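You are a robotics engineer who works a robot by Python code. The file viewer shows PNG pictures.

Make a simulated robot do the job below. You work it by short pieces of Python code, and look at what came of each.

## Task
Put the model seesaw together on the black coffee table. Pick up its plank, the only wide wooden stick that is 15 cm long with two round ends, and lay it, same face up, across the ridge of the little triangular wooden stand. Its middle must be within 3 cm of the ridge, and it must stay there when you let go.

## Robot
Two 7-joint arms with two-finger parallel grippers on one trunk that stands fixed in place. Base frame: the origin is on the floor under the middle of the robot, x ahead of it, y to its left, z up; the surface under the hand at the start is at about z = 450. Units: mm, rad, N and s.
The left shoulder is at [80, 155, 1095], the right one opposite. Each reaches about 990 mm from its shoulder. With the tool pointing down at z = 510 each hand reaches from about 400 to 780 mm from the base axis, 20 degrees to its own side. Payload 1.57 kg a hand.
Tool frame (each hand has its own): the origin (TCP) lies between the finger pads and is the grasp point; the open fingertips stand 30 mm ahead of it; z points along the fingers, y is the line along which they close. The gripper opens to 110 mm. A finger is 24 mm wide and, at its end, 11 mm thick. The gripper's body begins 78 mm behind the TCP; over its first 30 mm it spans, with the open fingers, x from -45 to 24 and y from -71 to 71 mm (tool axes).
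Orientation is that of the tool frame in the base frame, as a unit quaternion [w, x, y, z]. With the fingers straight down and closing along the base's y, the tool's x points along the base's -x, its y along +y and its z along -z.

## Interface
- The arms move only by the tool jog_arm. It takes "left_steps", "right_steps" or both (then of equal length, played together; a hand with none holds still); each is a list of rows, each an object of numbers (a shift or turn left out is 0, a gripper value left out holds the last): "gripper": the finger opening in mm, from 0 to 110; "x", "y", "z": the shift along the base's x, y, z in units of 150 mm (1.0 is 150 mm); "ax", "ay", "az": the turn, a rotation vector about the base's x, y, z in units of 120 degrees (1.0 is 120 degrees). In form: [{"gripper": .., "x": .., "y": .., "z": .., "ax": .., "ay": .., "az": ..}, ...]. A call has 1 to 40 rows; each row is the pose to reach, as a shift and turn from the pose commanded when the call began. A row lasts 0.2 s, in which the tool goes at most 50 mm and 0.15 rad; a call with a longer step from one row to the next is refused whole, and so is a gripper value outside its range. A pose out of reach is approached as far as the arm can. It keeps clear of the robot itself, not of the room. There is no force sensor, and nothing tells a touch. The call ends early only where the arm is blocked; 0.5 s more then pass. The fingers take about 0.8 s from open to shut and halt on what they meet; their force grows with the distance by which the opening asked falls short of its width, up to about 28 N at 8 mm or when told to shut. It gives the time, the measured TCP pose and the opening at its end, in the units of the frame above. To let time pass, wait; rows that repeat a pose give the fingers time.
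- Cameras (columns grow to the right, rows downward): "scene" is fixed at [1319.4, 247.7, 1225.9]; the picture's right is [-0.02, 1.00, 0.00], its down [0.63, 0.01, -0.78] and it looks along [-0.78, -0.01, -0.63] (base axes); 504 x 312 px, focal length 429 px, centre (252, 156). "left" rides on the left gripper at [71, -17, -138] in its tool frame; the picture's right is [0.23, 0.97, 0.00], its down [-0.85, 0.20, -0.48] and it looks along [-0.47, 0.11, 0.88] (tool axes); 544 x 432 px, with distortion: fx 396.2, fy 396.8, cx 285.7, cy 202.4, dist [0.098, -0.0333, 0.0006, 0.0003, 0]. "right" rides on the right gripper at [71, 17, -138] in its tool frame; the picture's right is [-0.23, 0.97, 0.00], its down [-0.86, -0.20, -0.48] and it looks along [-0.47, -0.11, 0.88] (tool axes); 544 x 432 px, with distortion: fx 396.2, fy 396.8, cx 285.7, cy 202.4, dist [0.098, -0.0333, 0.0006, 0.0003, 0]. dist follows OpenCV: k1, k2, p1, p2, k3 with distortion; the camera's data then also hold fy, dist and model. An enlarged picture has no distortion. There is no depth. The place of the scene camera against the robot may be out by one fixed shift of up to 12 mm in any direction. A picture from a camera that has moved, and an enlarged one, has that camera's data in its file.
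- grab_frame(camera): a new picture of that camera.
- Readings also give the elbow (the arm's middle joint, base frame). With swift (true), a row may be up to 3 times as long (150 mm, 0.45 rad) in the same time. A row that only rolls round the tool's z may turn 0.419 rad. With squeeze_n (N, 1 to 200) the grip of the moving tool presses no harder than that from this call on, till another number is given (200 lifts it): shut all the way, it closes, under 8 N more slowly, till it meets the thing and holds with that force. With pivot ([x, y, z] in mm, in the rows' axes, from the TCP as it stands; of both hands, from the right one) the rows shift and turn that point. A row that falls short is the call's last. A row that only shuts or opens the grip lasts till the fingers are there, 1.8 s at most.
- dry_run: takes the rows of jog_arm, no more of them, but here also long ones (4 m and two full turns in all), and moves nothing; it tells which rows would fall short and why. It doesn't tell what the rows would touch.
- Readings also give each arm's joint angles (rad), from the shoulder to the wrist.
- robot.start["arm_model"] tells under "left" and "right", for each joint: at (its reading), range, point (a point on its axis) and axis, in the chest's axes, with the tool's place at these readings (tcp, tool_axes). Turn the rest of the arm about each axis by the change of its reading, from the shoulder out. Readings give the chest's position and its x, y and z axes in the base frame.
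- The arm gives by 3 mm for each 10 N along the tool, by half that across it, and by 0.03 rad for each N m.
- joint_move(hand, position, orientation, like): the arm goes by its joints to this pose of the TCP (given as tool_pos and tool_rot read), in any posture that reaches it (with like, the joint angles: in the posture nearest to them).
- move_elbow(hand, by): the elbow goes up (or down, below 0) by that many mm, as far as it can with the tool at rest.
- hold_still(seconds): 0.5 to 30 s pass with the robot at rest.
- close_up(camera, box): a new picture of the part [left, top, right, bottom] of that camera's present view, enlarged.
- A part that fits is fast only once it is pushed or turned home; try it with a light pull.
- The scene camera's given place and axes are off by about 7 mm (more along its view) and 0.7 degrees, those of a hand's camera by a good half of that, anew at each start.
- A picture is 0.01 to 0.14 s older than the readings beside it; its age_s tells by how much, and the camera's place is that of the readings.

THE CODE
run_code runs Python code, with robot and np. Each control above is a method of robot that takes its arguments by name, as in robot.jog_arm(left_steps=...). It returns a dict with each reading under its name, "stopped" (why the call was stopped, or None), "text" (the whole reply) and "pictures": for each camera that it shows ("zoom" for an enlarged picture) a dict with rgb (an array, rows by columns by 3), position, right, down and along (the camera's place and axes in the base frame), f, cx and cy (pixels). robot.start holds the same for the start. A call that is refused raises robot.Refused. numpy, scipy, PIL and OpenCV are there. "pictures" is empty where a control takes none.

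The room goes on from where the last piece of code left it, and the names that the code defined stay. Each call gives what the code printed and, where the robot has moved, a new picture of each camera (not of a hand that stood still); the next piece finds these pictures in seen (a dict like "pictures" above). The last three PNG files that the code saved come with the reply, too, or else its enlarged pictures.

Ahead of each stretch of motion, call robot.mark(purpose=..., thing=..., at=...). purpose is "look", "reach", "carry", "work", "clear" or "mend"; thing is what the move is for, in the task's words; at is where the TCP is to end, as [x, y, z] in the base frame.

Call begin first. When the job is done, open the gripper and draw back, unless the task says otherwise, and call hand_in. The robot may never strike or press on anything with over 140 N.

Request:
begin()

```text
The code runs in /workdir/runs/start0.
time: 0.0
left_tool_pos: [336.9, 436.3, 669.7]
left_tool_rot: [-0.001, 0.0, 1.0, 0.001]
left_gripper_width: 110.0
left_joint angles: [0.74, 0.916, -0.154, 2.157, -0.286, -0.049, -0.539]
left_elbow: [322.3, 413.8, 1264.5]
right_tool_pos: [571.2, 57.7, 655.5]
right_tool_rot: [0.0, 0.0, 1.0, 0.0]
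right_gripper_width: 109.9
right_joint angles: [-0.478, 1.237, -0.175, 1.623, 0.052, 0.347, 0.365]
right_elbow: [423.9, -3.8, 1214.4]
chest position: [84.0, 1.5, 1094.3]
chest axes: [[1.0, 0.0004, -0.0034], [-0.0004, 1.0, -0.0016], [0.0034, 0.0016, 1.0]]
at 0 s; pictures: scene, right, left
```

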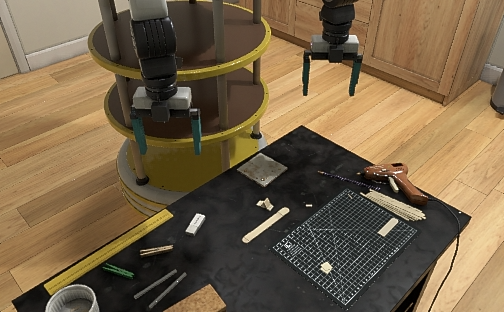

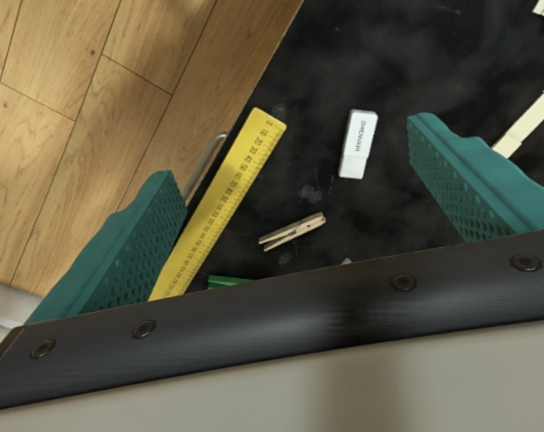

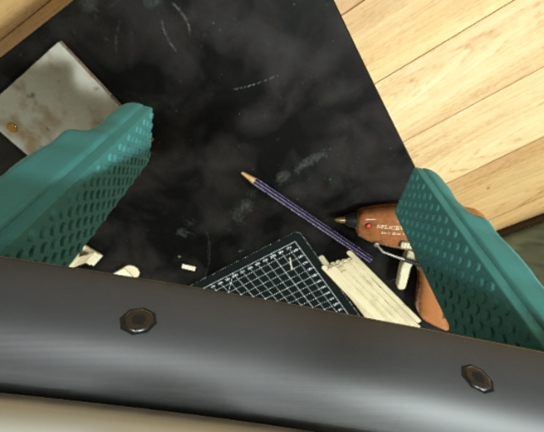

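```python
print(robot.start.keys())
for k,v in robot.start['pictures'].items():
    print(k,{a:b for a,b in v.items() if a!='rgb'})
from PIL import Image
r=robot.close_up(camera='scene',box=[225,180,325,255])
z1=r['pictures']['zoom']; Image.fromarray(z1['rgb']).save('z1.png'); print({a:b for a,b in z1.items() if a!='rgb'}, z1['rgb'].shape)
r=robot.close_up(camera='scene',box=[290,235,370,290])
z2=r['pictures']['zoom']; Image.fromarray(z2['rgb']).save('z2.png')
r=robot.close_up(camera='scene',box=[220,120,480,312])
z3=r['pictures']['zoom']; Image.fromarray(z3['rgb']).save('z3.png')
print(robot.start['arm_model'])
```

```text
dict_keys(['stopped', 'text', 'time', 'left_tool_pos', 'left_tool_rot', 'left_gripper_width', 'left_joint angles', 'left_elbow', 'right_tool_pos', 'right_tool_rot', 'right_gripper_width', 'right_joint angles', 'right_elbow', 'chest position', 'chest axes', 'pictures', 'arm_model'])
scene {'position': array([1319.4,  247.7, 1225.9]), 'right': array([-0.0183,  0.9998,  0.    ]), 'down': array([ 0.6304,  0.0115, -0.7762]), 'along': array([-0.7761, -0.0142, -0.6305]), 'f': 428.6, 'cx': 252.0, 'cy': 156.0, 'age_s': 0.051}
right {'position': array([499.3,  74.3, 791.8]), 'right': array([ 0.2267,  0.9739, -0.002 ]), 'down': array([ 0.8548, -0.198 ,  0.4796]), 'along': array([ 0.4666, -0.1104, -0.8775]), 'f': 396.2, 'cx': 285.7, 'cy': 202.4, 'fy': 396.8, 'dist': array([ 0.098 , -0.0333,  0.0006,  0.0003,  0.    ]), 'model': 'radial', 'age_s': 0.044}
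left {'position': array([267. , 420.2, 807.2]), 'right': array([-0.2279,  0.9737,  0.0019]), 'down': array([0.8563, 0.1995, 0.4764]), 'along': array([ 0.4634,  0.1102, -0.8792]), 'f': 396.2, 'cx': 285.7, 'cy': 202.4, 'fy': 396.8, 'dist': array([ 0.098 , -0.0333,  0.0006,  0.0003,  0.    ]), 'model': 'radial', 'age_s': 0.032}
{'position': array([1319.4,  247.7, 1225.9]), 'right': array([-0.0183,  0.9998,  0.    ]), 'down': array([ 0.6304,  0.0115, -0.7762]), 'along': array([-0.7761, -0.0142, -0.6305]), 'f': 1783.0, 'cx': 156.3, 'cy': -99.8, 'age_s': 0.051} (312, 504, 3)
{'left': {'at': [0.73967, 0.91665, -0.15376, 2.15653, -0.28623, -0.04852, -0.53931], 'range': [[-2.25147, 2.25147], [-1.46608, 2.05949], [-2.56563, 2.56563], [0.03491, 2.56563], [-2.86234, 2.86234], [-2.00713, 2.00713], [-3.00197, 3.00197]], 'point': [[-3.2, 129.6, -147.5], [-3.7, 153.3, 0.6], [65.1, 226.7, 61.6], [238.8, 413.1, 171.0], [260.8, 439.0, 58.2], [252.2, 433.9, -178.1], [252.5, 434.1, -248.1]], 'axis': [[-0.0033, 0.1578, 0.9875], [-0.6737, 0.7294, -0.1188], [-0.5845, -0.6242, -0.5184], [-0.735, 0.678, 0.0123], [0.0365, 0.0216, 0.9991], [-0.5139, 0.8578, 0.0003], [-0.0051, -0.0034, 1.0]], 'slides': [False, False, False, False, False, False, False], 'tcp': [253.4, 434.7, -421.0], 'tool_axes': [[-1.0, -0.0004, -0.0051], [-0.0004, 1.0, 0.0034], [0.0051, 0.0034, -1.0]]}, 'right': {'at': [-0.47805, 1.23761, -0.17418, 1.62333, 0.05219, 0.3475, 0.36512], 'range': [[-2.25147, 2.25147], [-1.46608, 2.05949], [-2.56563, 2.56563], [0.03491, 2.56563], [-2.86234, 2.86234], [-2.00713, 2.00713], [-3.00197, 3.00197]], 'point': [[-3.2, -132.6, -147.9], [-3.7, -156.7, 0.1], [94.9, -112.4, 46.7], [339.1, -3.5, 119.9], [408.2, 25.1, 28.9], [484.9, 54.4, -192.9], [485.4, 54.6, -262.8]], 'axis': [[0.0033, 0.1609, -0.987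], [-0.4605, 0.8764, 0.1413], [0.8377, 0.3764, 0.3956], [-0.4027, 0.9152, -0.0181], [0.3244, 0.1242, -0.9377], [-0.3575, 0.9339, 0.0], [0.0068, 0.0026, -1.0]], 'slides': [False, False, False, False, False, False, False], 'tcp': [486.5, 55.1, -435.8], 'tool_axes': [[-1.0, -0.0004, -0.0068], [-0.0004, 1.0, 0.0026], [0.0068, 0.0026, -1.0]]}}
at 0 s; pictures: z1.png, z2.png, z3.png
```

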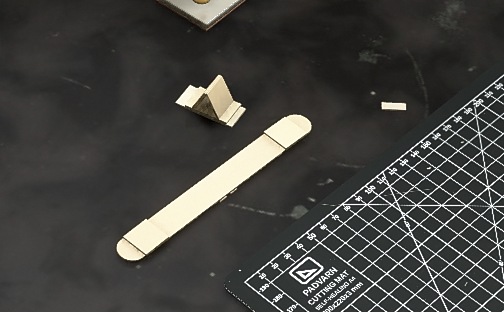

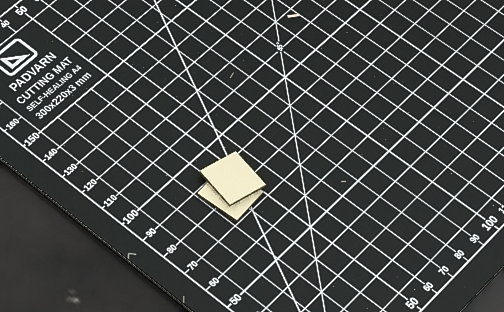

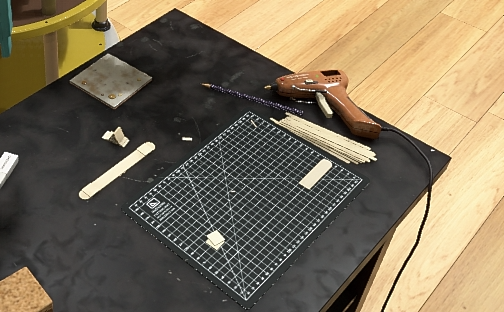

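```python
import cv2
def zoom(cam,box,name,up=2):
    r=robot.close_up(camera=cam,box=box); z=r['pictures']['zoom']
    im=Image.fromarray(z['rgb']); im=im.resize((im.width*up,im.height*up),Image.BICUBIC); im.save(name)
    print(name,{a:b for a,b in z.items() if a in('f','cx','cy')}, z['rgb'].shape)
    return z
za=zoom('scene',[245,192,285,217],'za.png')
zb=zoom('scene',[232,202,300,247],'zb.png')
zc=zoom('scene',[252,215,284,235],'zc.png')
```

```text
za.png {'f': 5349.0, 'cx': 89.8, 'cy': -449.3} (312, 504, 3)
zb.png {'f': 2971.7, 'cx': 154.9, 'cy': -318.9} (312, 504, 3)
zc.png {'f': 6686.3, 'cx': 2.4, 'cy': -920.4} (312, 504, 3)
at 0 s; pictures: za.png, zb.png, zc.png
```

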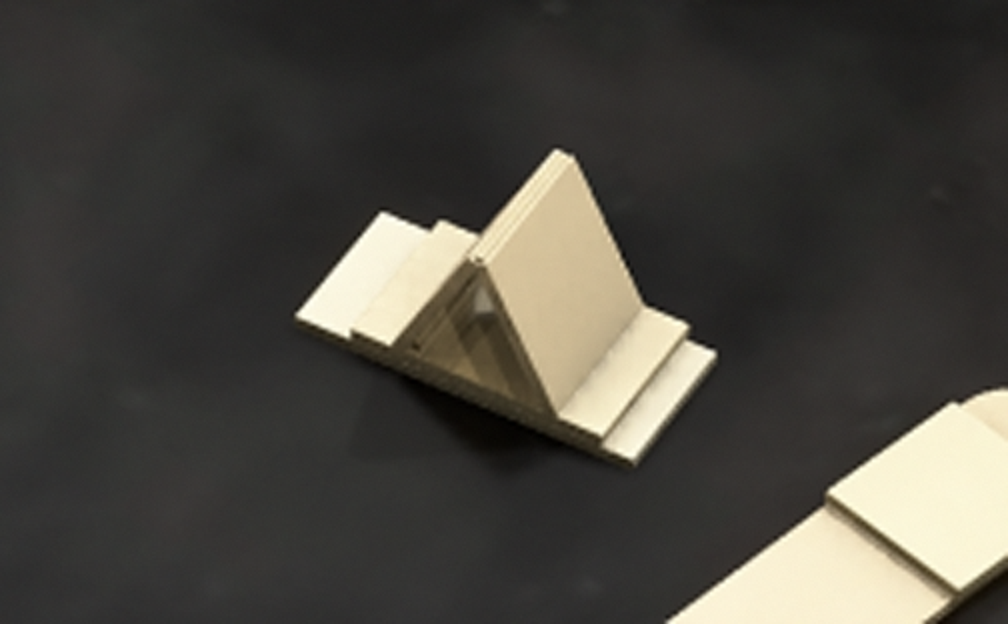

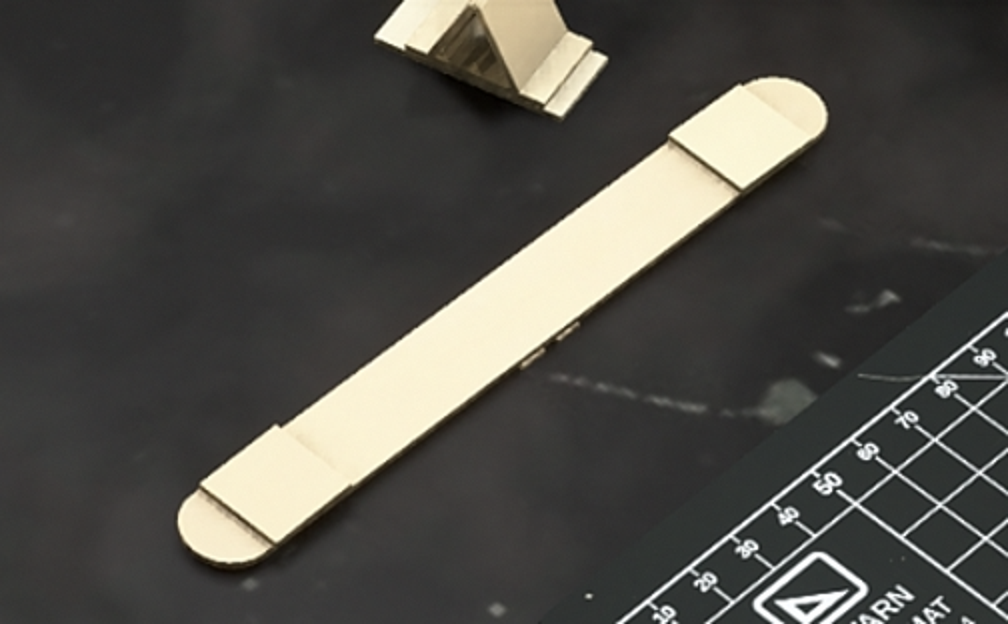

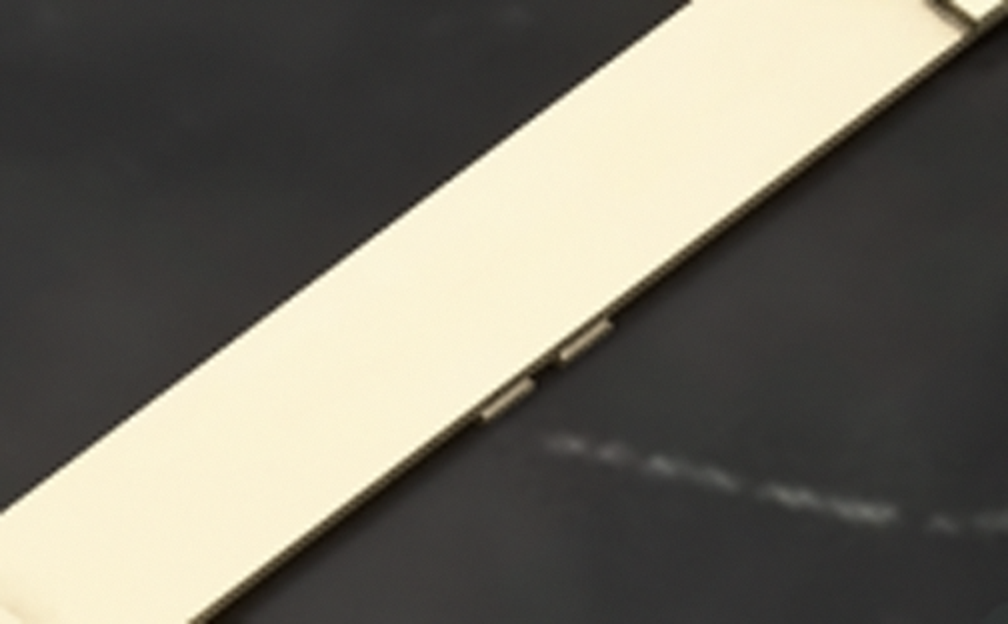

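```python
def ray(p,u,v):
    if 'dist' in p and p.get('dist') is not None:
        K=np.array([[p['f'],0,p['cx']],[0,p.get('fy',p['f']),p['cy']],[0,0,1]])
        x,y=cv2.undistortPoints(np.array([[[u,v]]],float),K,np.array(p['dist'],float))[0,0]
    else:
        x=(u-p['cx'])/p['f']; y=(v-p['cy'])/p.get('fy',p['f'])
    d=np.array(p['along'])+x*np.array(p['right'])+y*np.array(p['down'])
    return np.array(p['position'],float),d/np.linalg.norm(d)
def onz(p,u,v,z):
    o,d=ray(p,u,v); return o+d*(z-o[2])/d[2]
def tri(*rs):
    A=np.zeros((3,3));b=np.zeros(3)
    for o,d in rs:
        M=np.eye(3)-np.outer(d,d);A+=M;b+=M@o
    X=np.linalg.solve(A,b)
    return X,[round(float(np.linalg.norm(np.cross(X-o,d))),2) for o,d in rs]
def proj(p,X):
    D=np.array(X,float)-p['position']; z=D@p['along']; x=D@p['right']/z;y=D@p['down']/z
    if 'dist' in p:
        k=p['dist'];r2=x*x+y*y;s=1+k[0]*r2+k[1]*r2*r2
        x,y=x*s+2*k[2]*x*y+k[3]*(r2+2*x*x),y*s+k[2]*(r2+2*y*y)+2*k[3]*x*y
    return np.array([p['cx']+p['f']*x,p['cy']+p.get('fy',p['f'])*y])
np.set_printoptions(precision=2,suppress=True)
for n,(u,v) in dict(endA=(192,553),endB=(815,88),cleat=(550,347),a1=(200,487),a2=(275,543),a3=(353,484),a4=(277,425),b1=(668,138),b2=(742,190),b4=(742,85)).items():
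    print(n,onz(zb,u/2,v/2,454))
for n,(u,v,z) in dict(b1=(296,318,452),b2=(382,212,452),b3=(716,352,452),b4=(634,460,452),r1=(478,260,472),r2=(565,151,472)).items():
    print(n,onz(za,u/2,v/2,z))
zl=zoom('left',[50,215,170,310],'zl.png')
zr=zoom('right',[424,0,544,170],'zr.png')
```

```text
endA [681.63 216.56 454.  ]
endB [573.7  324.53 454.  ]
cleat [635.69 276.29 454.  ]
a1 [667.58 217.42 454.  ]
a2 [679.28 230.22 454.  ]
a3 [666.47 242.97 454.  ]
a4 [653.89 229.98 454.  ]
b1 [586.42 297.86 454.  ]
b2 [598.69 310.52 454.  ]
b4 [573.2  311.49 454.  ]
b1 [560.75 245.53 452.  ]
b2 [545.59 254.13 452.  ]
b3 [564.72 287.7  452.  ]
b4 [579.74 279.25 452.  ]
r1 [572.07 263.46 472.  ]
r2 [556.69 272.18 472.  ]
zl.png {'f': 1840.0, 'cx': 1068.9, 'cy': -56.5} (435, 544, 3)
zr.png {'f': 1046.3, 'cx': -197.5, 'cy': 518.0} (435, 544, 3)
at 0 s; pictures: zl.png, zr.png
```

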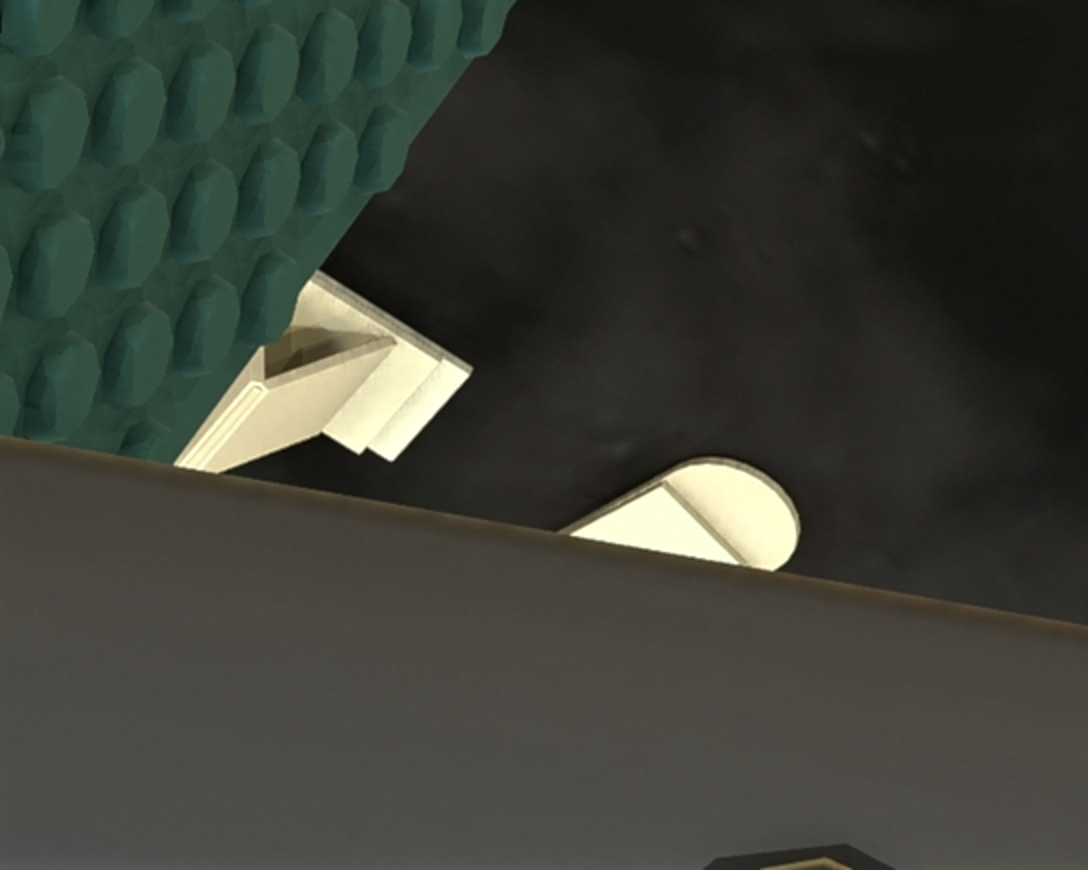

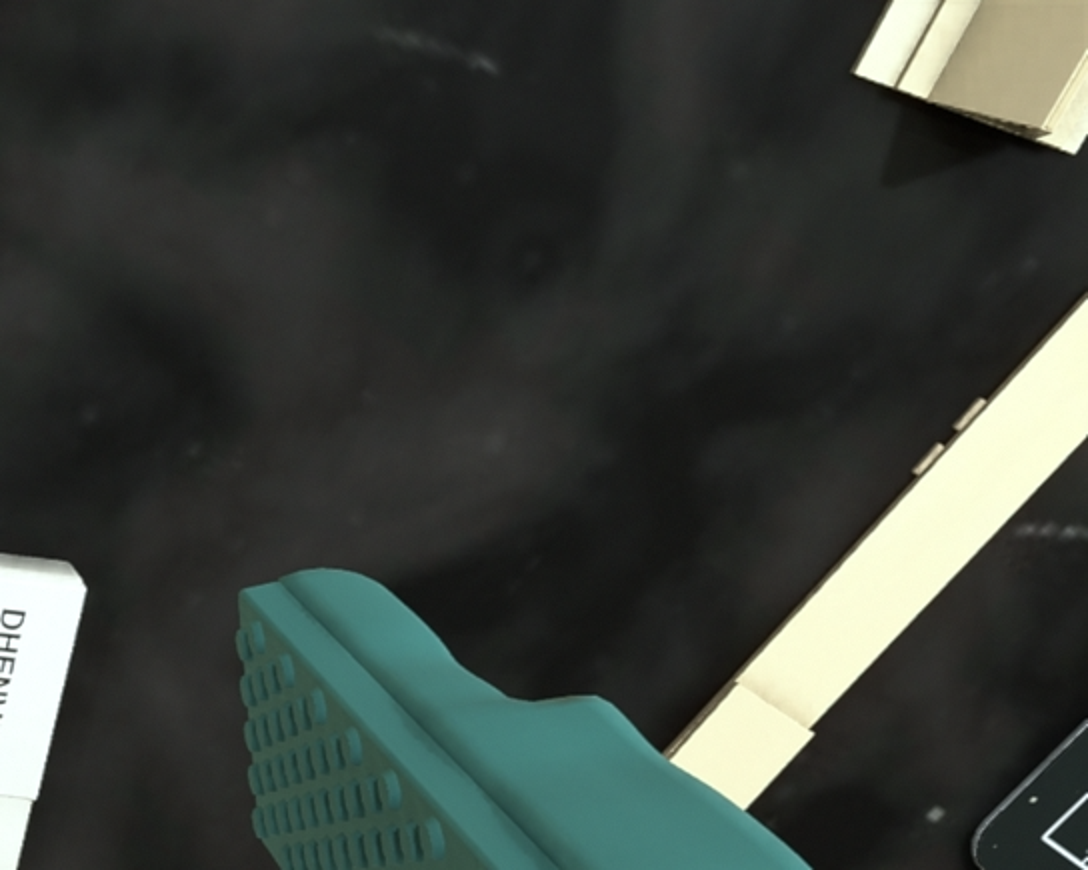

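```python
R=lambda p,u,v: ray(p,u/2,v/2)
P={'b3':[(za,716,352),(zl,472,370)],'b4':[(za,634,460),(zl,391,461),(zr,1075,153)],'b4lr':[(zl,391,461),(zr,1075,153)],'b1':[(za,296,318),(zr,853,70)],
'r2':[(za,565,151),(zl,260,384)],'r1':[(za,478,260),(zr,1047,131)],'sb4':[(zb,742,85),(zl,665,484)],'sa4':[(zb,277,425),(zr,737,683)],'sa3':[(zb,353,484),(zr,814,731)]}
for k,v in P.items():
    print(k,tri(*[R(*a) for a in v]), [onz(a[0],a[1]/2,a[2]/2,452 if k[0]=='b' else 472 if k[0]=='r' else 455) for a in v])
```

```text
b3 (array([563.22, 287.6 , 450.53]), [0.18, 0.18]) [array([564.72, 287.7 , 452.  ]), array([561.99, 287.96, 452.  ])]
b4 (array([580.38, 279.24, 452.27]), [0.28, 2.27, 2.34]) [array([579.74, 279.25, 452.  ]), array([577.83, 278.76, 452.  ]), array([582.63, 280.86, 452.  ])]
b4lr (array([580.72, 279.3 , 451.73]), [2.29, 2.29]) [array([577.83, 278.76, 452.  ]), array([582.63, 280.86, 452.  ])]
b1 (array([562.96, 245.97, 454.63]), [0.51, 0.51]) [array([560.75, 245.53, 452.  ]), array([563.3 , 247.84, 452.  ])]
r2 (array([554.46, 271.9 , 469.96]), [0.37, 0.37]) [array([556.69, 272.18, 472.  ]), array([552.69, 272.41, 472.  ])]
r1 (array([573.5 , 263.53, 473.54]), [0.13, 0.13]) [array([572.07, 263.46, 472.  ]), array([573.82, 264.58, 472.  ])]
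sb4 (array([572.64, 311.42, 453.47]), [0.12, 0.12]) [array([574.16, 311.4 , 455.  ]), array([571.31, 311.76, 455.  ])]
sa4 (array([655.2 , 230.8 , 456.09]), [0.86, 0.86]) [array([654.75, 230.  , 455.  ]), array([655.52, 232.2 , 455.  ])]
sa3 (array([667.18, 243.85, 455.51]), [0.98, 0.98]) [array([667.32, 242.98, 455.  ]), array([667.24, 245.13, 455.  ])]
at 0 s; pictures: none, as the robot has not moved
```

```python
from scipy.spatial.transform import Rotation as Rot
def q2R(q): return Rot.from_quat([q[1],q[2],q[3],q[0]])
R0=q2R([0,0,1,0])
def yawR(deg): return Rot.from_euler('z',deg,degrees=True)*R0
cmd={'p':np.array(robot.start['left_tool_pos'],float),'R':q2R(robot.start['left_tool_rot'])}
def row(p,Rr,g=None):
    d=(np.array(p)-cmd['p'])/150; a=(Rr*cmd['R'].inv()).as_rotvec()/np.radians(120)
    r=dict(x=float(d[0]),y=float(d[1]),z=float(d[2]),ax=float(a[0]),ay=float(a[1]),az=float(a[2]))
    if g is not None: r['gripper']=float(g)
    return r
rows=[row([645,253,550],yawR(-45)),row([645,253,480],yawR(-45)),row([645,253,530],yawR(-45)),row([551,245,530],yawR(-119.4)),row([551,245,500],yawR(-119.4)),row([551,245,620],yawR(-119.4))]
print(robot.dry_run(left_steps=rows)['text'])
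zf=zoom('scene',[290,30,380,105],'zf.png')
zg=zoom('scene',[120,85,215,165],'zg.png')
```

```text
every row is in reach
zf.png {'f': 1783.0, 'cx': -93.3, 'cy': 524.2} (312, 504, 3)
zg.png {'f': 1671.6, 'cx': 581.5, 'cy': 276.9} (312, 504, 3)
at 0 s; pictures: scene, zf.png, zg.png
```

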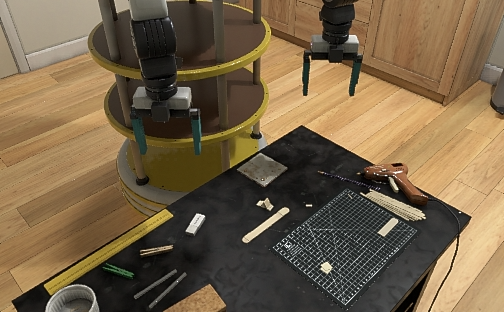

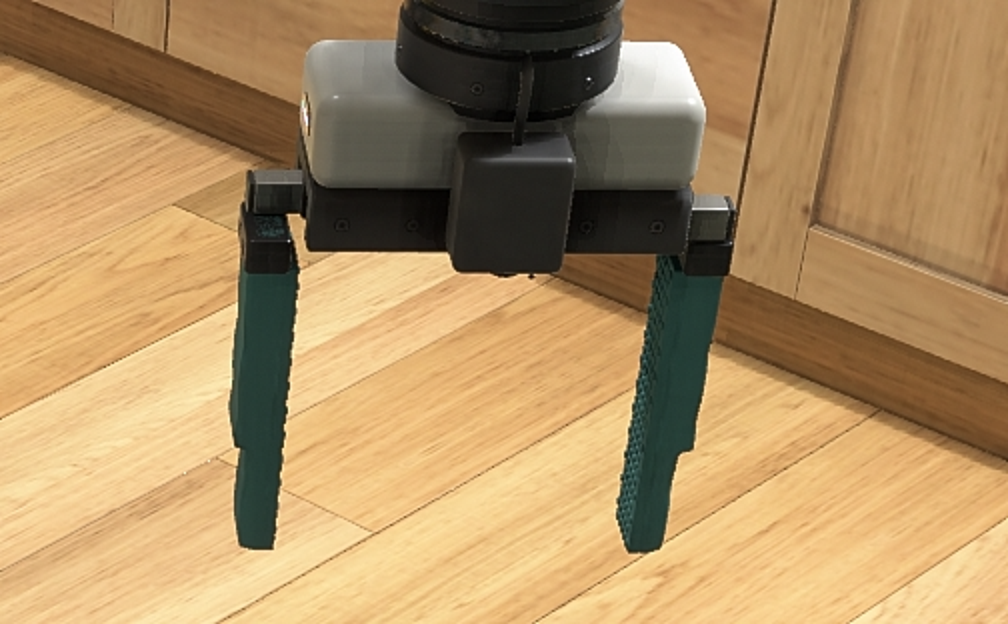

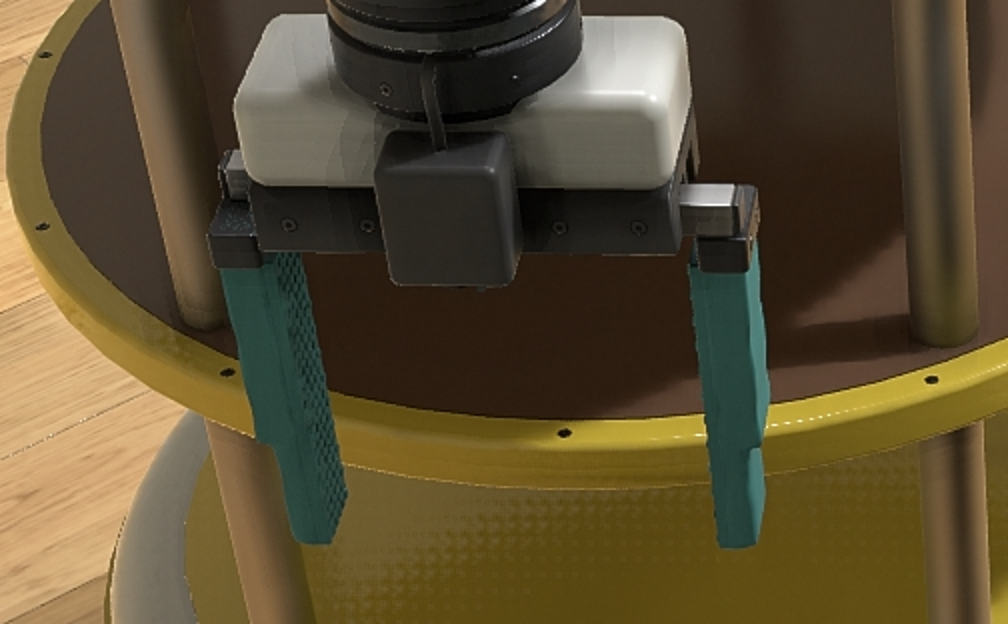

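```python
def tiles(cam,nx=4,ny=4):
    W,H=(504,312) if cam=='scene' else (544,432)
    out=[]
    for j in range(ny):
        for i in range(nx):
            out.append(robot.close_up(camera=cam,box=[i*W//nx,j*H//ny,(i+1)*W//nx,(j+1)*H//ny])['pictures']['zoom'])
    return out
T0=tiles('left'); st0=robot.start
f0a=zoom('left',[100,85,180,165],'f0a.png')
f0b=zoom('left',[380,150,460,230],'f0b.png')
def mj(s): return s*s*(3-2*s)
def go(p,Rr,n,g=None,g0=None,via=None):
    p=np.array(p,float); rv=(Rr*cmd['R'].inv()).as_rotvec(); rows=[]
    for i in range(1,n+1):
        s=mj(i/n)
        if via is None: q=cmd['p']+(p-cmd['p'])*s
        else: q=(1-s)**2*cmd['p']+2*s*(1-s)*np.array(via,float)+s*s*p
        rows.append(row(q,Rot.from_rotvec(rv*s)*cmd['R'],g if g0 is None else g0+(g-g0)*s))
    r=robot.jog_arm(left_steps=rows)
    cmd['p']=p;cmd['R']=Rr
    print(r['text']); return r
robot.mark(purpose='reach',thing='plank',at=[645,253,550])
r1=go([645,253,550],yawR(-45),13,g=46,g0=110,via=[560,310,650])
```

```text
f0a.png {'f': 2182.2, 'cx': 1060.7, 'cy': 637.0} (435, 544, 3)
f0b.png {'f': 2170.9, 'cx': -453.9, 'cy': 284.9} (435, 544, 3)
time: 4.2
left_tool_pos: [647.8, 252.2, 549.2]
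left_tool_rot: [-0.001, 0.383, 0.924, -0.004]
left_gripper_width: 46.1
left_joint angles: [0.258, 1.435, 0.012, 1.248, -0.386, 0.447, -0.695]
left_elbow: [461.6, 256.1, 1092.3]
right_tool_pos: [571.0, 57.3, 655.7]
right_tool_rot: [-0.001, 0.0, 1.0, -0.001]
right_gripper_width: 109.9
right_joint angles: [-0.482, 1.236, -0.176, 1.625, 0.052, 0.347, 0.367]
right_elbow: [422.8, -2.1, 1214.3]
left joints allow a turn about the tool's z of: [2.793, -3.316]
chest position: [83.9, 0.9, 1095.0]
chest axes: [[1.0, 0.0, -0.0041], [0.0, 1.0, -0.001], [0.0041, 0.001, 1.0]]
at 4 s; pictures: scene, left, f0a.png, f0b.png
```

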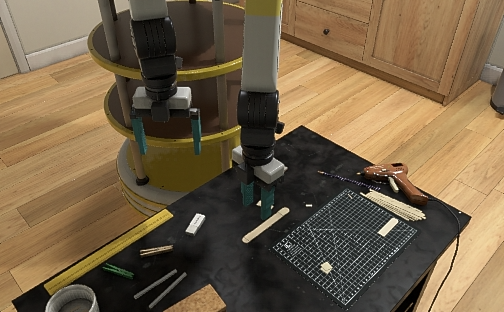

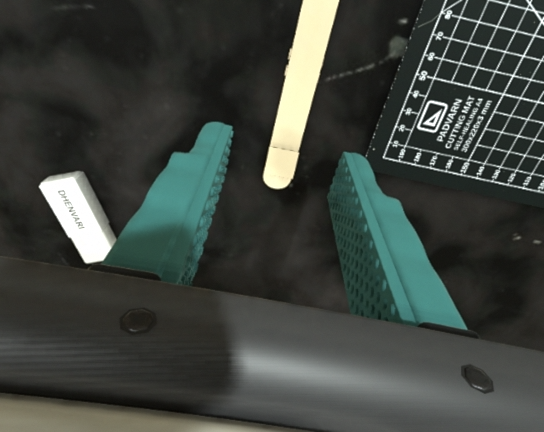

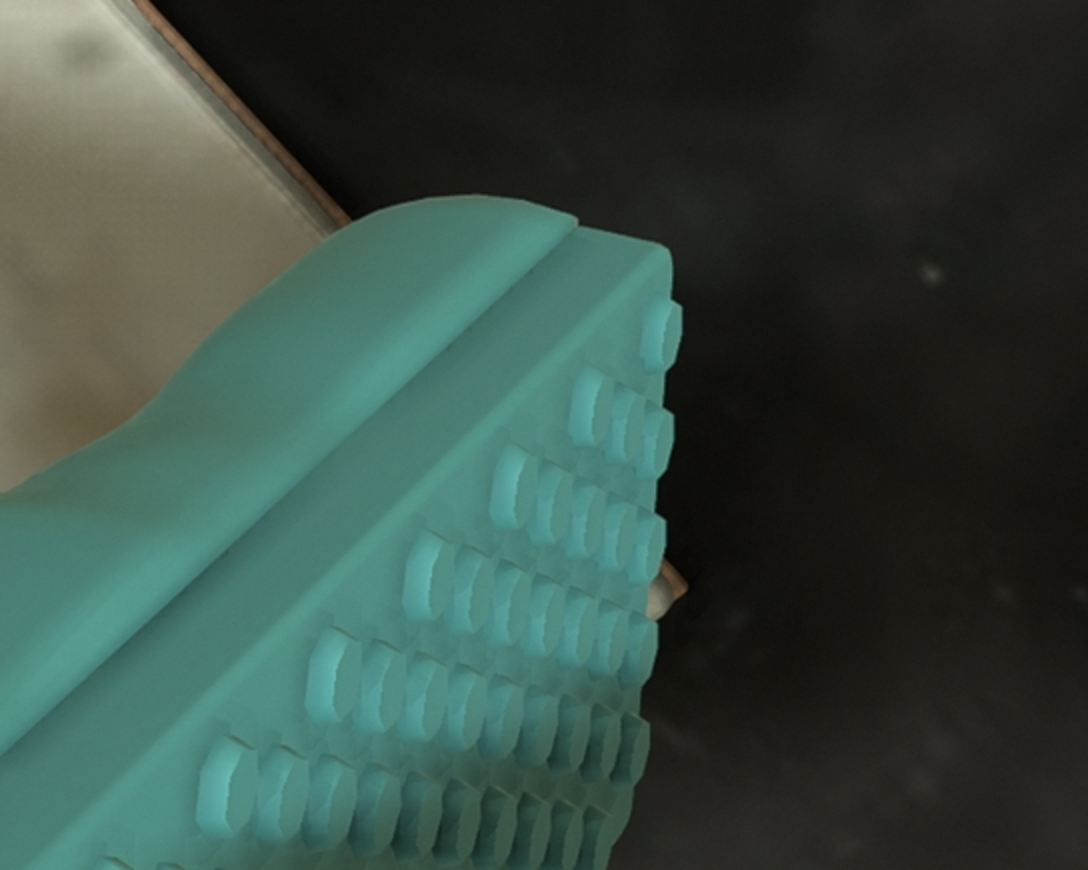

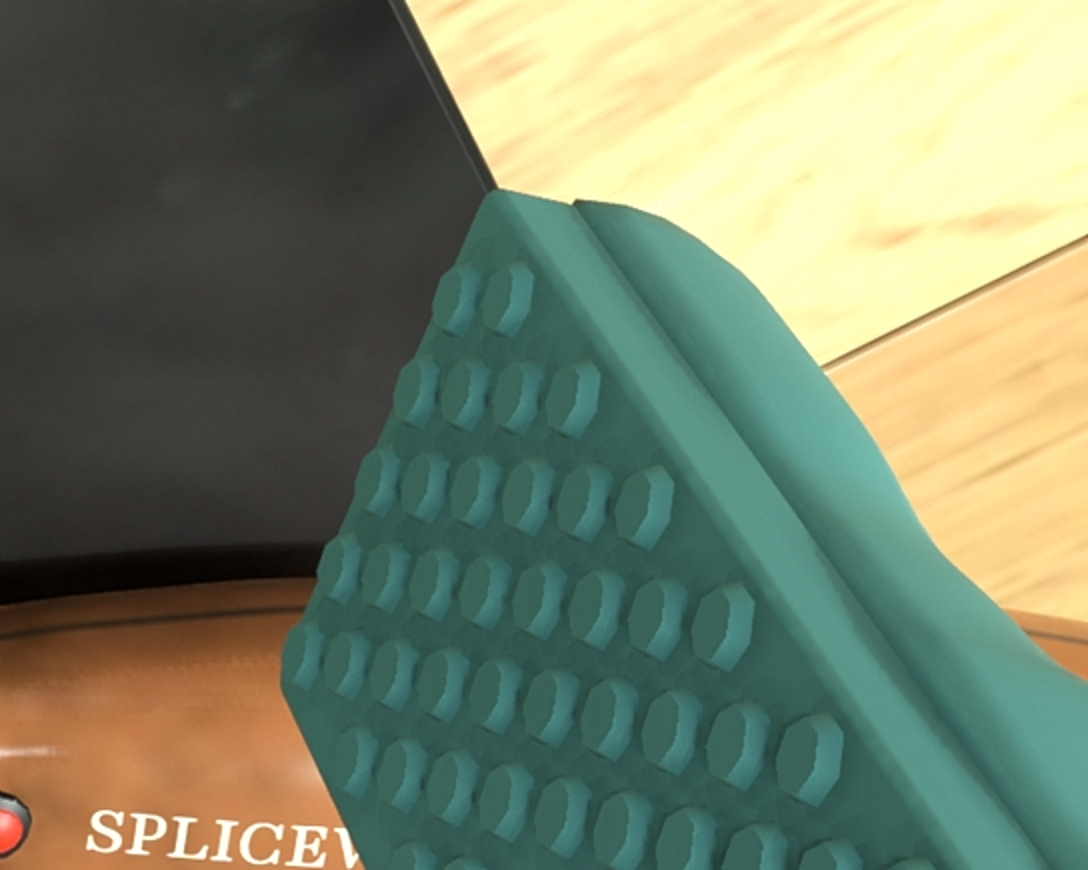

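```python
st1=r1
T1=tiles('left')
p1=zoom('left',[210,110,370,210],'p1.png')
p2=zoom('left',[255,20,345,100],'p2.png')
s1=zoom('scene',[225,175,305,250],'s1.png')
```

```text
p1.png {'f': 1352.6, 'cx': 257.5, 'cy': 361.3} (435, 544, 3)
p2.png {'f': 2226.4, 'cx': 192.5, 'cy': 1005.3} (435, 544, 3)
s1.png {'f': 1783.0, 'cx': 197.9, 'cy': -79.0} (312, 504, 3)
at 4 s; pictures: p1.png, p2.png, s1.png
```

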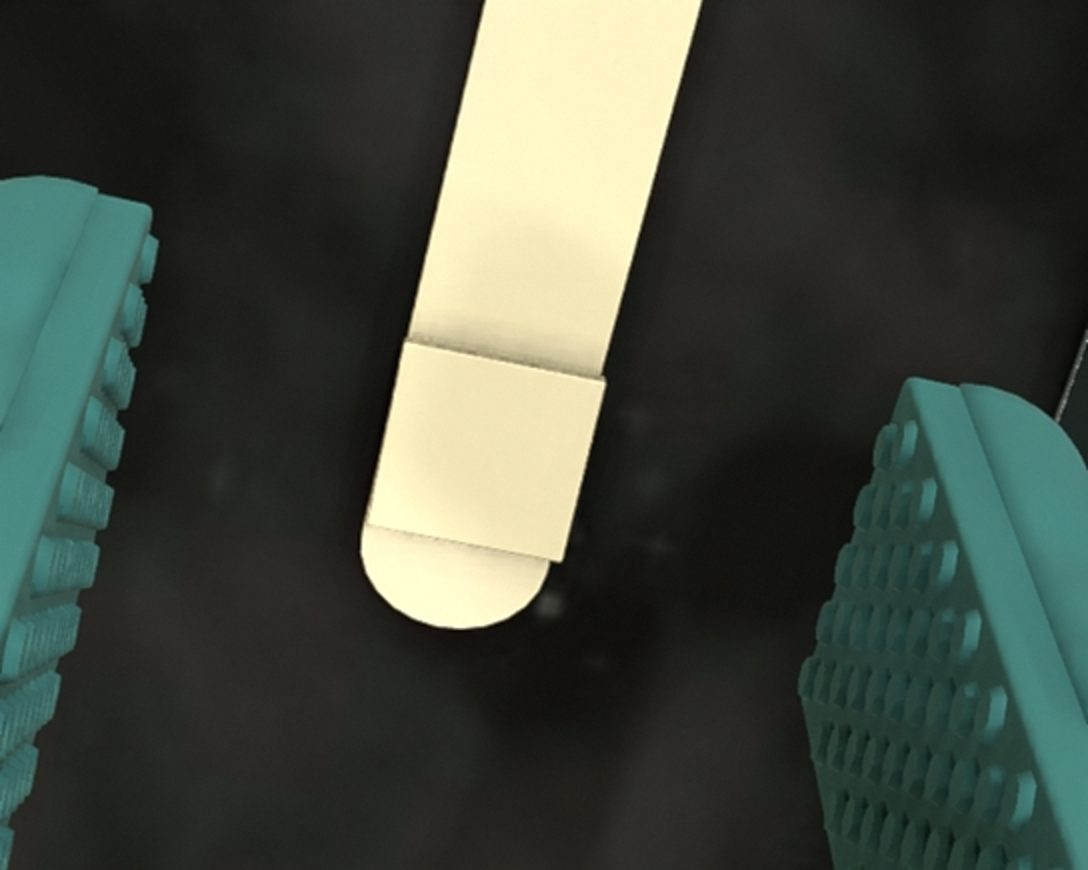

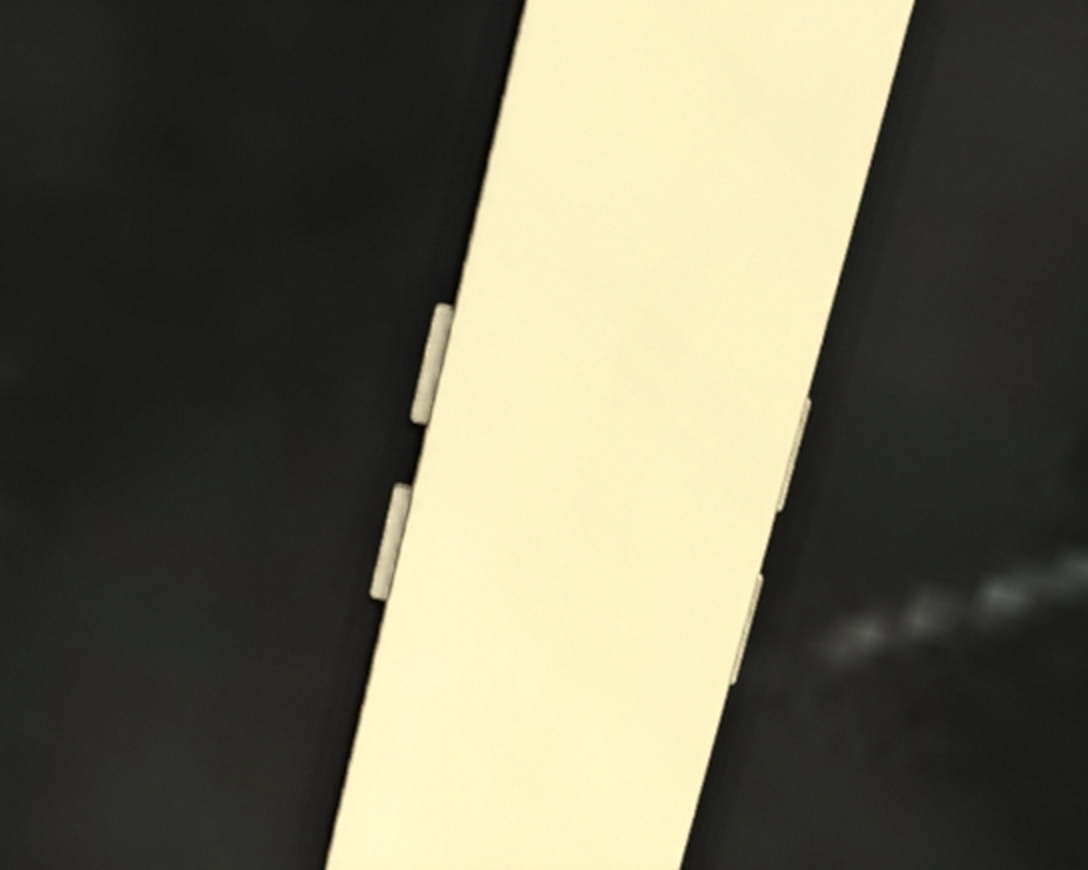

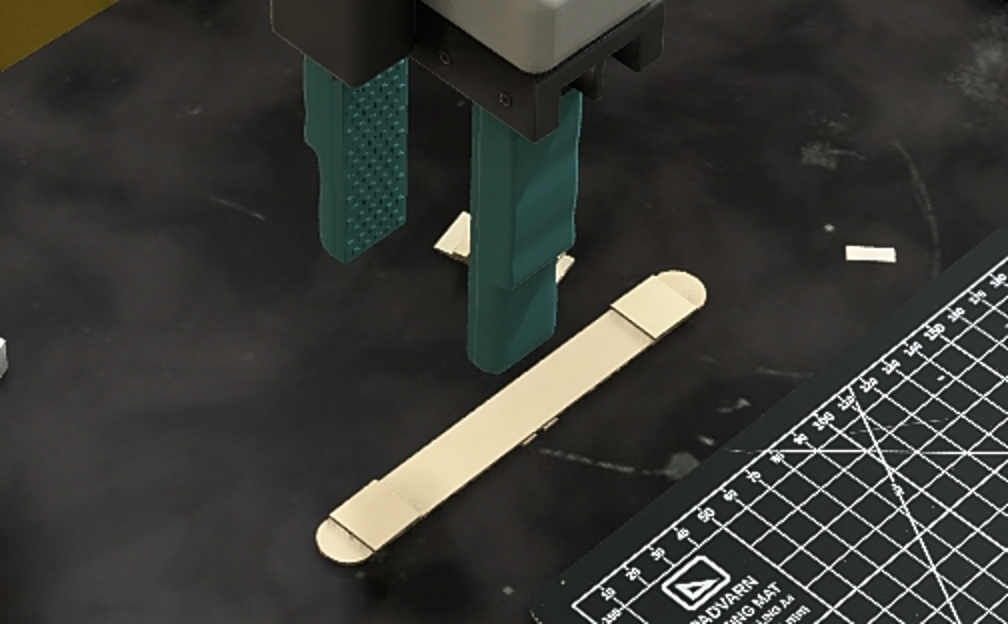

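```python
def toolray(p,st,u,v):
    o,d=ray(p,u/2,v/2); Rt=q2R(st['left_tool_rot']).as_matrix(); t=np.array(st['left_tool_pos'])
    return Rt.T@(o-t),Rt.T@d
print(toolray(f0a,st0,0,0)[0],toolray(p1,st1,0,0)[0])
def shifted(r,dy): return r[0]+np.array([0,dy,0]),r[1]
# pad corner at tip, camera-side
L0=toolray(f0a,st0,667,247); L1=toolray(p1,st1,151,207)
R0_=toolray(f0b,st0,495,189); R1=toolray(p1,st1,910,378)
print('L',tri(shifted(L0,55),shifted(L1,23.05)))
print('R',tri(shifted(R0_,-55),shifted(R1,-23.05)))
L0=toolray(f0a,st0,577,217); L1=toolray(p1,st1,97,189)
R0_=toolray(f0b,st0,576,201); R1=toolray(p1,st1,962,385)
print('L2',tri(shifted(L0,55),shifted(L1,23.05)))
print('R2',tri(shifted(R0_,-55),shifted(R1,-23.05)))
for n,(p,u,v,z) in dict(a4=(p1,405,342,455),a3=(p1,605,380,455),a2=(p1,563,561,455),a1=(p1,367,524,455),end=(p1,440,627,453.3),gL=(p2,412,454,452),gR=(p2,772,543,452),eL0=(p2,527,0,453.3),eR0=(p2,914,0,453.3),eL1=(p2,327,868,453.3),eR1=(p2,681,868,453.3),c1=(p2,438,304,452),c2=(p2,411,421,452),c3=(p2,396,484,452),c4=(p2,370,597,452)).items():
    print(n,onz(p,u/2,v/2,z))
print(tri(R(p1,405,342),R(zb,277,425)),tri(R(p1,605,380),R(zb,353,484)),tri(R(p1,563,561),R(zb,275,543)))
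print(tri(R(p1,405,342),R(zr,737,683)),tri(R(p1,605,380),R(zr,814,731)))
```

```text
[  70.17  -15.83 -137.39] [  72.16  -17.22 -139.05]
L (array([15.09, -3.92, 25.03]), [0.59, 0.59])
R (array([16.6 , -1.49, 20.24]), [0.59, 0.59])
L2 (array([15.28, -7.44, 25.58]), [0.6, 0.6])
R2 (array([16.83,  1.87, 20.36]), [0.61, 0.61])
a4 [653.69 236.15 455.  ]
a3 [666.46 249.76 455.  ]
a2 [680.08 236.93 455.  ]
a1 [667.06 223.19 455.  ]
end [680.53 222.69 453.3 ]
gL [618.23 271.61 452.  ]
gR [631.66 284.98 452.  ]
eL0 [603.16 287.44 453.3 ]
eR0 [613.   303.28 453.3 ]
eL1 [633.45 256.94 453.3 ]
eR1 [643.29 272.8  453.3 ]
c1 [612.81 276.48 452.  ]
c2 [616.85 272.4  452.  ]
c3 [619.05 270.15 452.  ]
c4 [623.09 266.06 452.  ]
(array([653.93, 232.75, 452.93]), [2.88, 2.88]) (array([666.72, 246.17, 453.32]), [3.27, 3.27]) (array([680.19, 233.39, 453.92]), [3.25, 3.25])
(array([656.43, 234.59, 450.1 ]), [1.28, 1.28]) (array([669.53, 248.39, 448.62]), [0.82, 0.82])
at 4 s; pictures: none, as the robot has not moved
```

```python
np.set_printoptions(precision=4,suppress=True)
g=robot.grab_frame(camera='left'); print(g['text']); print(g.keys())
for p in (r1['pictures']['left'],g['pictures']['left'],p1,p2,seen['left']):
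    print(p['position'],p['right'],p['down'],p['along'])
for p,st in ((f0a,st0),(p1,st1)):
    Rt=q2R(st['left_tool_rot']).as_matrix()
    print([Rt.T@p[k] for k in('right','down','along')])
p=robot.start['pictures']['right'];Rt=q2R(st0['right_tool_rot']).as_matrix();print(Rt.T@(p['position']-st0['right_tool_pos']),[Rt.T@p[k] for k in('right','down','along')])
```

```text
taken
dict_keys(['stopped', 'text', 'taken', 'pictures'])
Traceback (most recent call last):
  File "code9", line 3, in <module>
    for p in (r1['pictures']['left'],g['pictures']['left'],p1,p2,seen['left']):
              ~~~~~~~~~~~~~~^^^^^^^^
KeyError: 'left'
at 4 s; pictures: none, as the robot has not moved
```

```python
print(g['taken'], g['pictures'].keys(), r1['pictures'].keys(), seen.keys())
for p in (g['pictures']['left'],p1,p2,seen.get('left',p1)):
    print(p['position'],p['right'],p['down'],p['along'],p['age_s'])
for p,st in ((f0a,st0),(p1,st1)):
    Rt=q2R(st['left_tool_rot']).as_matrix()
    print([Rt.T@p[k] for k in('right','down','along')])
p=robot.start['pictures']['right'];Rt=q2R(st0['right_tool_rot']).as_matrix();print(Rt.T@(p['position']-st0['right_tool_pos']),[Rt.T@p[k] for k in('right','down','along')])
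print([m for m in dir(robot) if not m.startswith('_')])
```

```text
dict_keys(['left']) dict_keys([]) dict_keys(['scene', 'right', 'left'])
[585.3 292.  688.3] [ 0.528   0.8492 -0.0055] [ 0.7472 -0.4615  0.4783] [ 0.4037 -0.2567 -0.8782] 0.053
[585.3 292.  688.3] [ 0.528   0.8492 -0.0055] [ 0.7472 -0.4615  0.4783] [ 0.4037 -0.2567 -0.8782] 0.053
[585.3 292.  688.3] [ 0.528   0.8492 -0.0055] [ 0.7472 -0.4615  0.4783] [ 0.4037 -0.2567 -0.8782] 0.053
[585.3 292.  688.3] [ 0.528   0.8492 -0.0055] [ 0.7472 -0.4615  0.4783] [ 0.4037 -0.2567 -0.8782] 0.053
[array([0.2279, 0.9737, 0.0005]), array([-0.8553,  0.2005, -0.4777]), array([-0.4652,  0.1084,  0.8785])]
[array([ 0.2276,  0.9737, -0.0027]), array([-0.8552,  0.1985, -0.4789]), array([-0.4659,  0.1113,  0.8779])]
[  71.9   16.6 -136.3] [array([-0.2267,  0.9739,  0.002 ]), array([-0.8548, -0.198 , -0.4796]), array([-0.4666, -0.1104,  0.8775])]
['Refused', 'start']
at 4 s; pictures: none, as the robot has not moved
```

```python
np.set_printoptions(precision=2,suppress=True)
C0=np.array([71,-17,-138.]); M=np.array([[0.2273,0.9738,0],[-0.8551,0.199,-0.4788],[-0.4659,0.110,0.878]]).T
U,_,Vt=np.linalg.svd(M); M=U@Vt
def cdir(p,u,v,s=2):
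    d=np.array([(u/s-p['cx'])/p['f'],(v/s-p['cy'])/p['f'],1]);return d/np.linalg.norm(d)
def tray(p,u,v): return C0.copy(),M@cdir(p,u,v)
F={'L':[(f0a,667,247,-55),(p1,151,207,-23.05)],'R':[(f0b,495,189,55),(p1,910,378,23.05)],'L2':[(f0a,577,217,-55),(p1,97,189,-23.05)],'R2':[(f0b,576,201,55),(p1,962,385,23.05)]}
for k,v in F.items(): print(k,tri(*[shifted(tray(p,u,w),-dy) for p,u,w,dy in v]))
def atz(r,z): return r[0]+r[1]*(z-r[0][2])/r[1][2]
for k,v in F.items(): print(k,[atz(tray(p,u,w),29.5)-[0,dy,0] for p,u,w,dy in v])
# scene camera on fingertips
for u,v in ((345,264),(406,222),(499,374),(556,332)):
    print(onz(s1,u/2,v/2,520))
Rt=yawR(-45).as_matrix()
for x in(-12,12):
  for y in (-24,24,35): print(x,y,np.array([647,253,550])+Rt@[x,y,30], 2*proj(s1,np.array([647,253,550])+Rt@[x,y,30]))
```

```text
L (array([16.84, -3.63, 19.42]), [0.04, 0.04])
R (array([16.15, -1.76, 20.9 ]), [0.02, 0.02])
L2 (array([17.09, -6.99, 19.77]), [0.04, 0.04])
R2 (array([16.46,  1.52, 20.78]), [0.04, 0.04])
L [array([13.42, -6.29, 29.5 ]), array([13.34, -4.25, 29.5 ])]
R [array([13.15,  2.04, 29.5 ]), array([13.2 ,  0.31, 29.5 ])]
L2 [array([13.81, -9.76, 29.5 ]), array([13.72, -7.79, 29.5 ])]
R2 [array([13.41,  5.57, 29.5 ]), array([13.51,  3.8 , 29.5 ])]
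[634.14 221.24 520.  ]
[617.69 237.69 520.  ]
[673.77 263.26 520.  ]
[658.37 278.63 520.  ]
-12 -24 [638.51 227.54 520.  ] [367.63 275.79]
-12 24 [672.46 261.49 520.  ] [492.28 370.12]
-12 35 [680.23 269.26 520.  ] [521.85 392.49]
12 -24 [621.54 244.51 520.  ] [430.44 232.15]
12 24 [655.49 278.46 520.  ] [555.17 323.99]
12 35 [663.26 286.23 520.  ] [584.74 345.76]
at 4 s; pictures: none, as the robot has not moved
```

```python
m1=zoom('left',[372,20,544,175],'m1.png')
def ortho(ps,xr,yr,z,res=0.2):
    xs=np.arange(xr[0],xr[1],res);ys=np.arange(yr[0],yr[1],res)
    X,Y=np.meshgrid(xs,ys,indexing='ij');W=np.stack([X,Y,np.full_like(X,z)],-1)
    out=np.zeros(X.shape+(3,),np.uint8)
    for p in ps:
        D=W-p['position'];zz=D@p['along'];u=p['cx']+p['f']*(D@p['right'])/zz-0.5;v=p['cy']+p['f']*(D@p['down'])/zz-0.5
        h,w=p['rgb'].shape[:2];m=(u>=0)&(u<=w-1)&(v>=0)&(v<=h-1)&(zz>0)
        im=cv2.remap(np.ascontiguousarray(p['rgb']),u.astype(np.float32),v.astype(np.float32),cv2.INTER_LINEAR)
        out[m]=im[m]
    return out
o=ortho(T1+[m1],(600,800),(200,420),453); Image.fromarray(o).save('o1.png')
```

```text
m1.png {'f': 1136.2, 'cx': -207.2, 'cy': 511.3} (435, 544, 3)
at 4 s; pictures: m1.png, o1.png
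```

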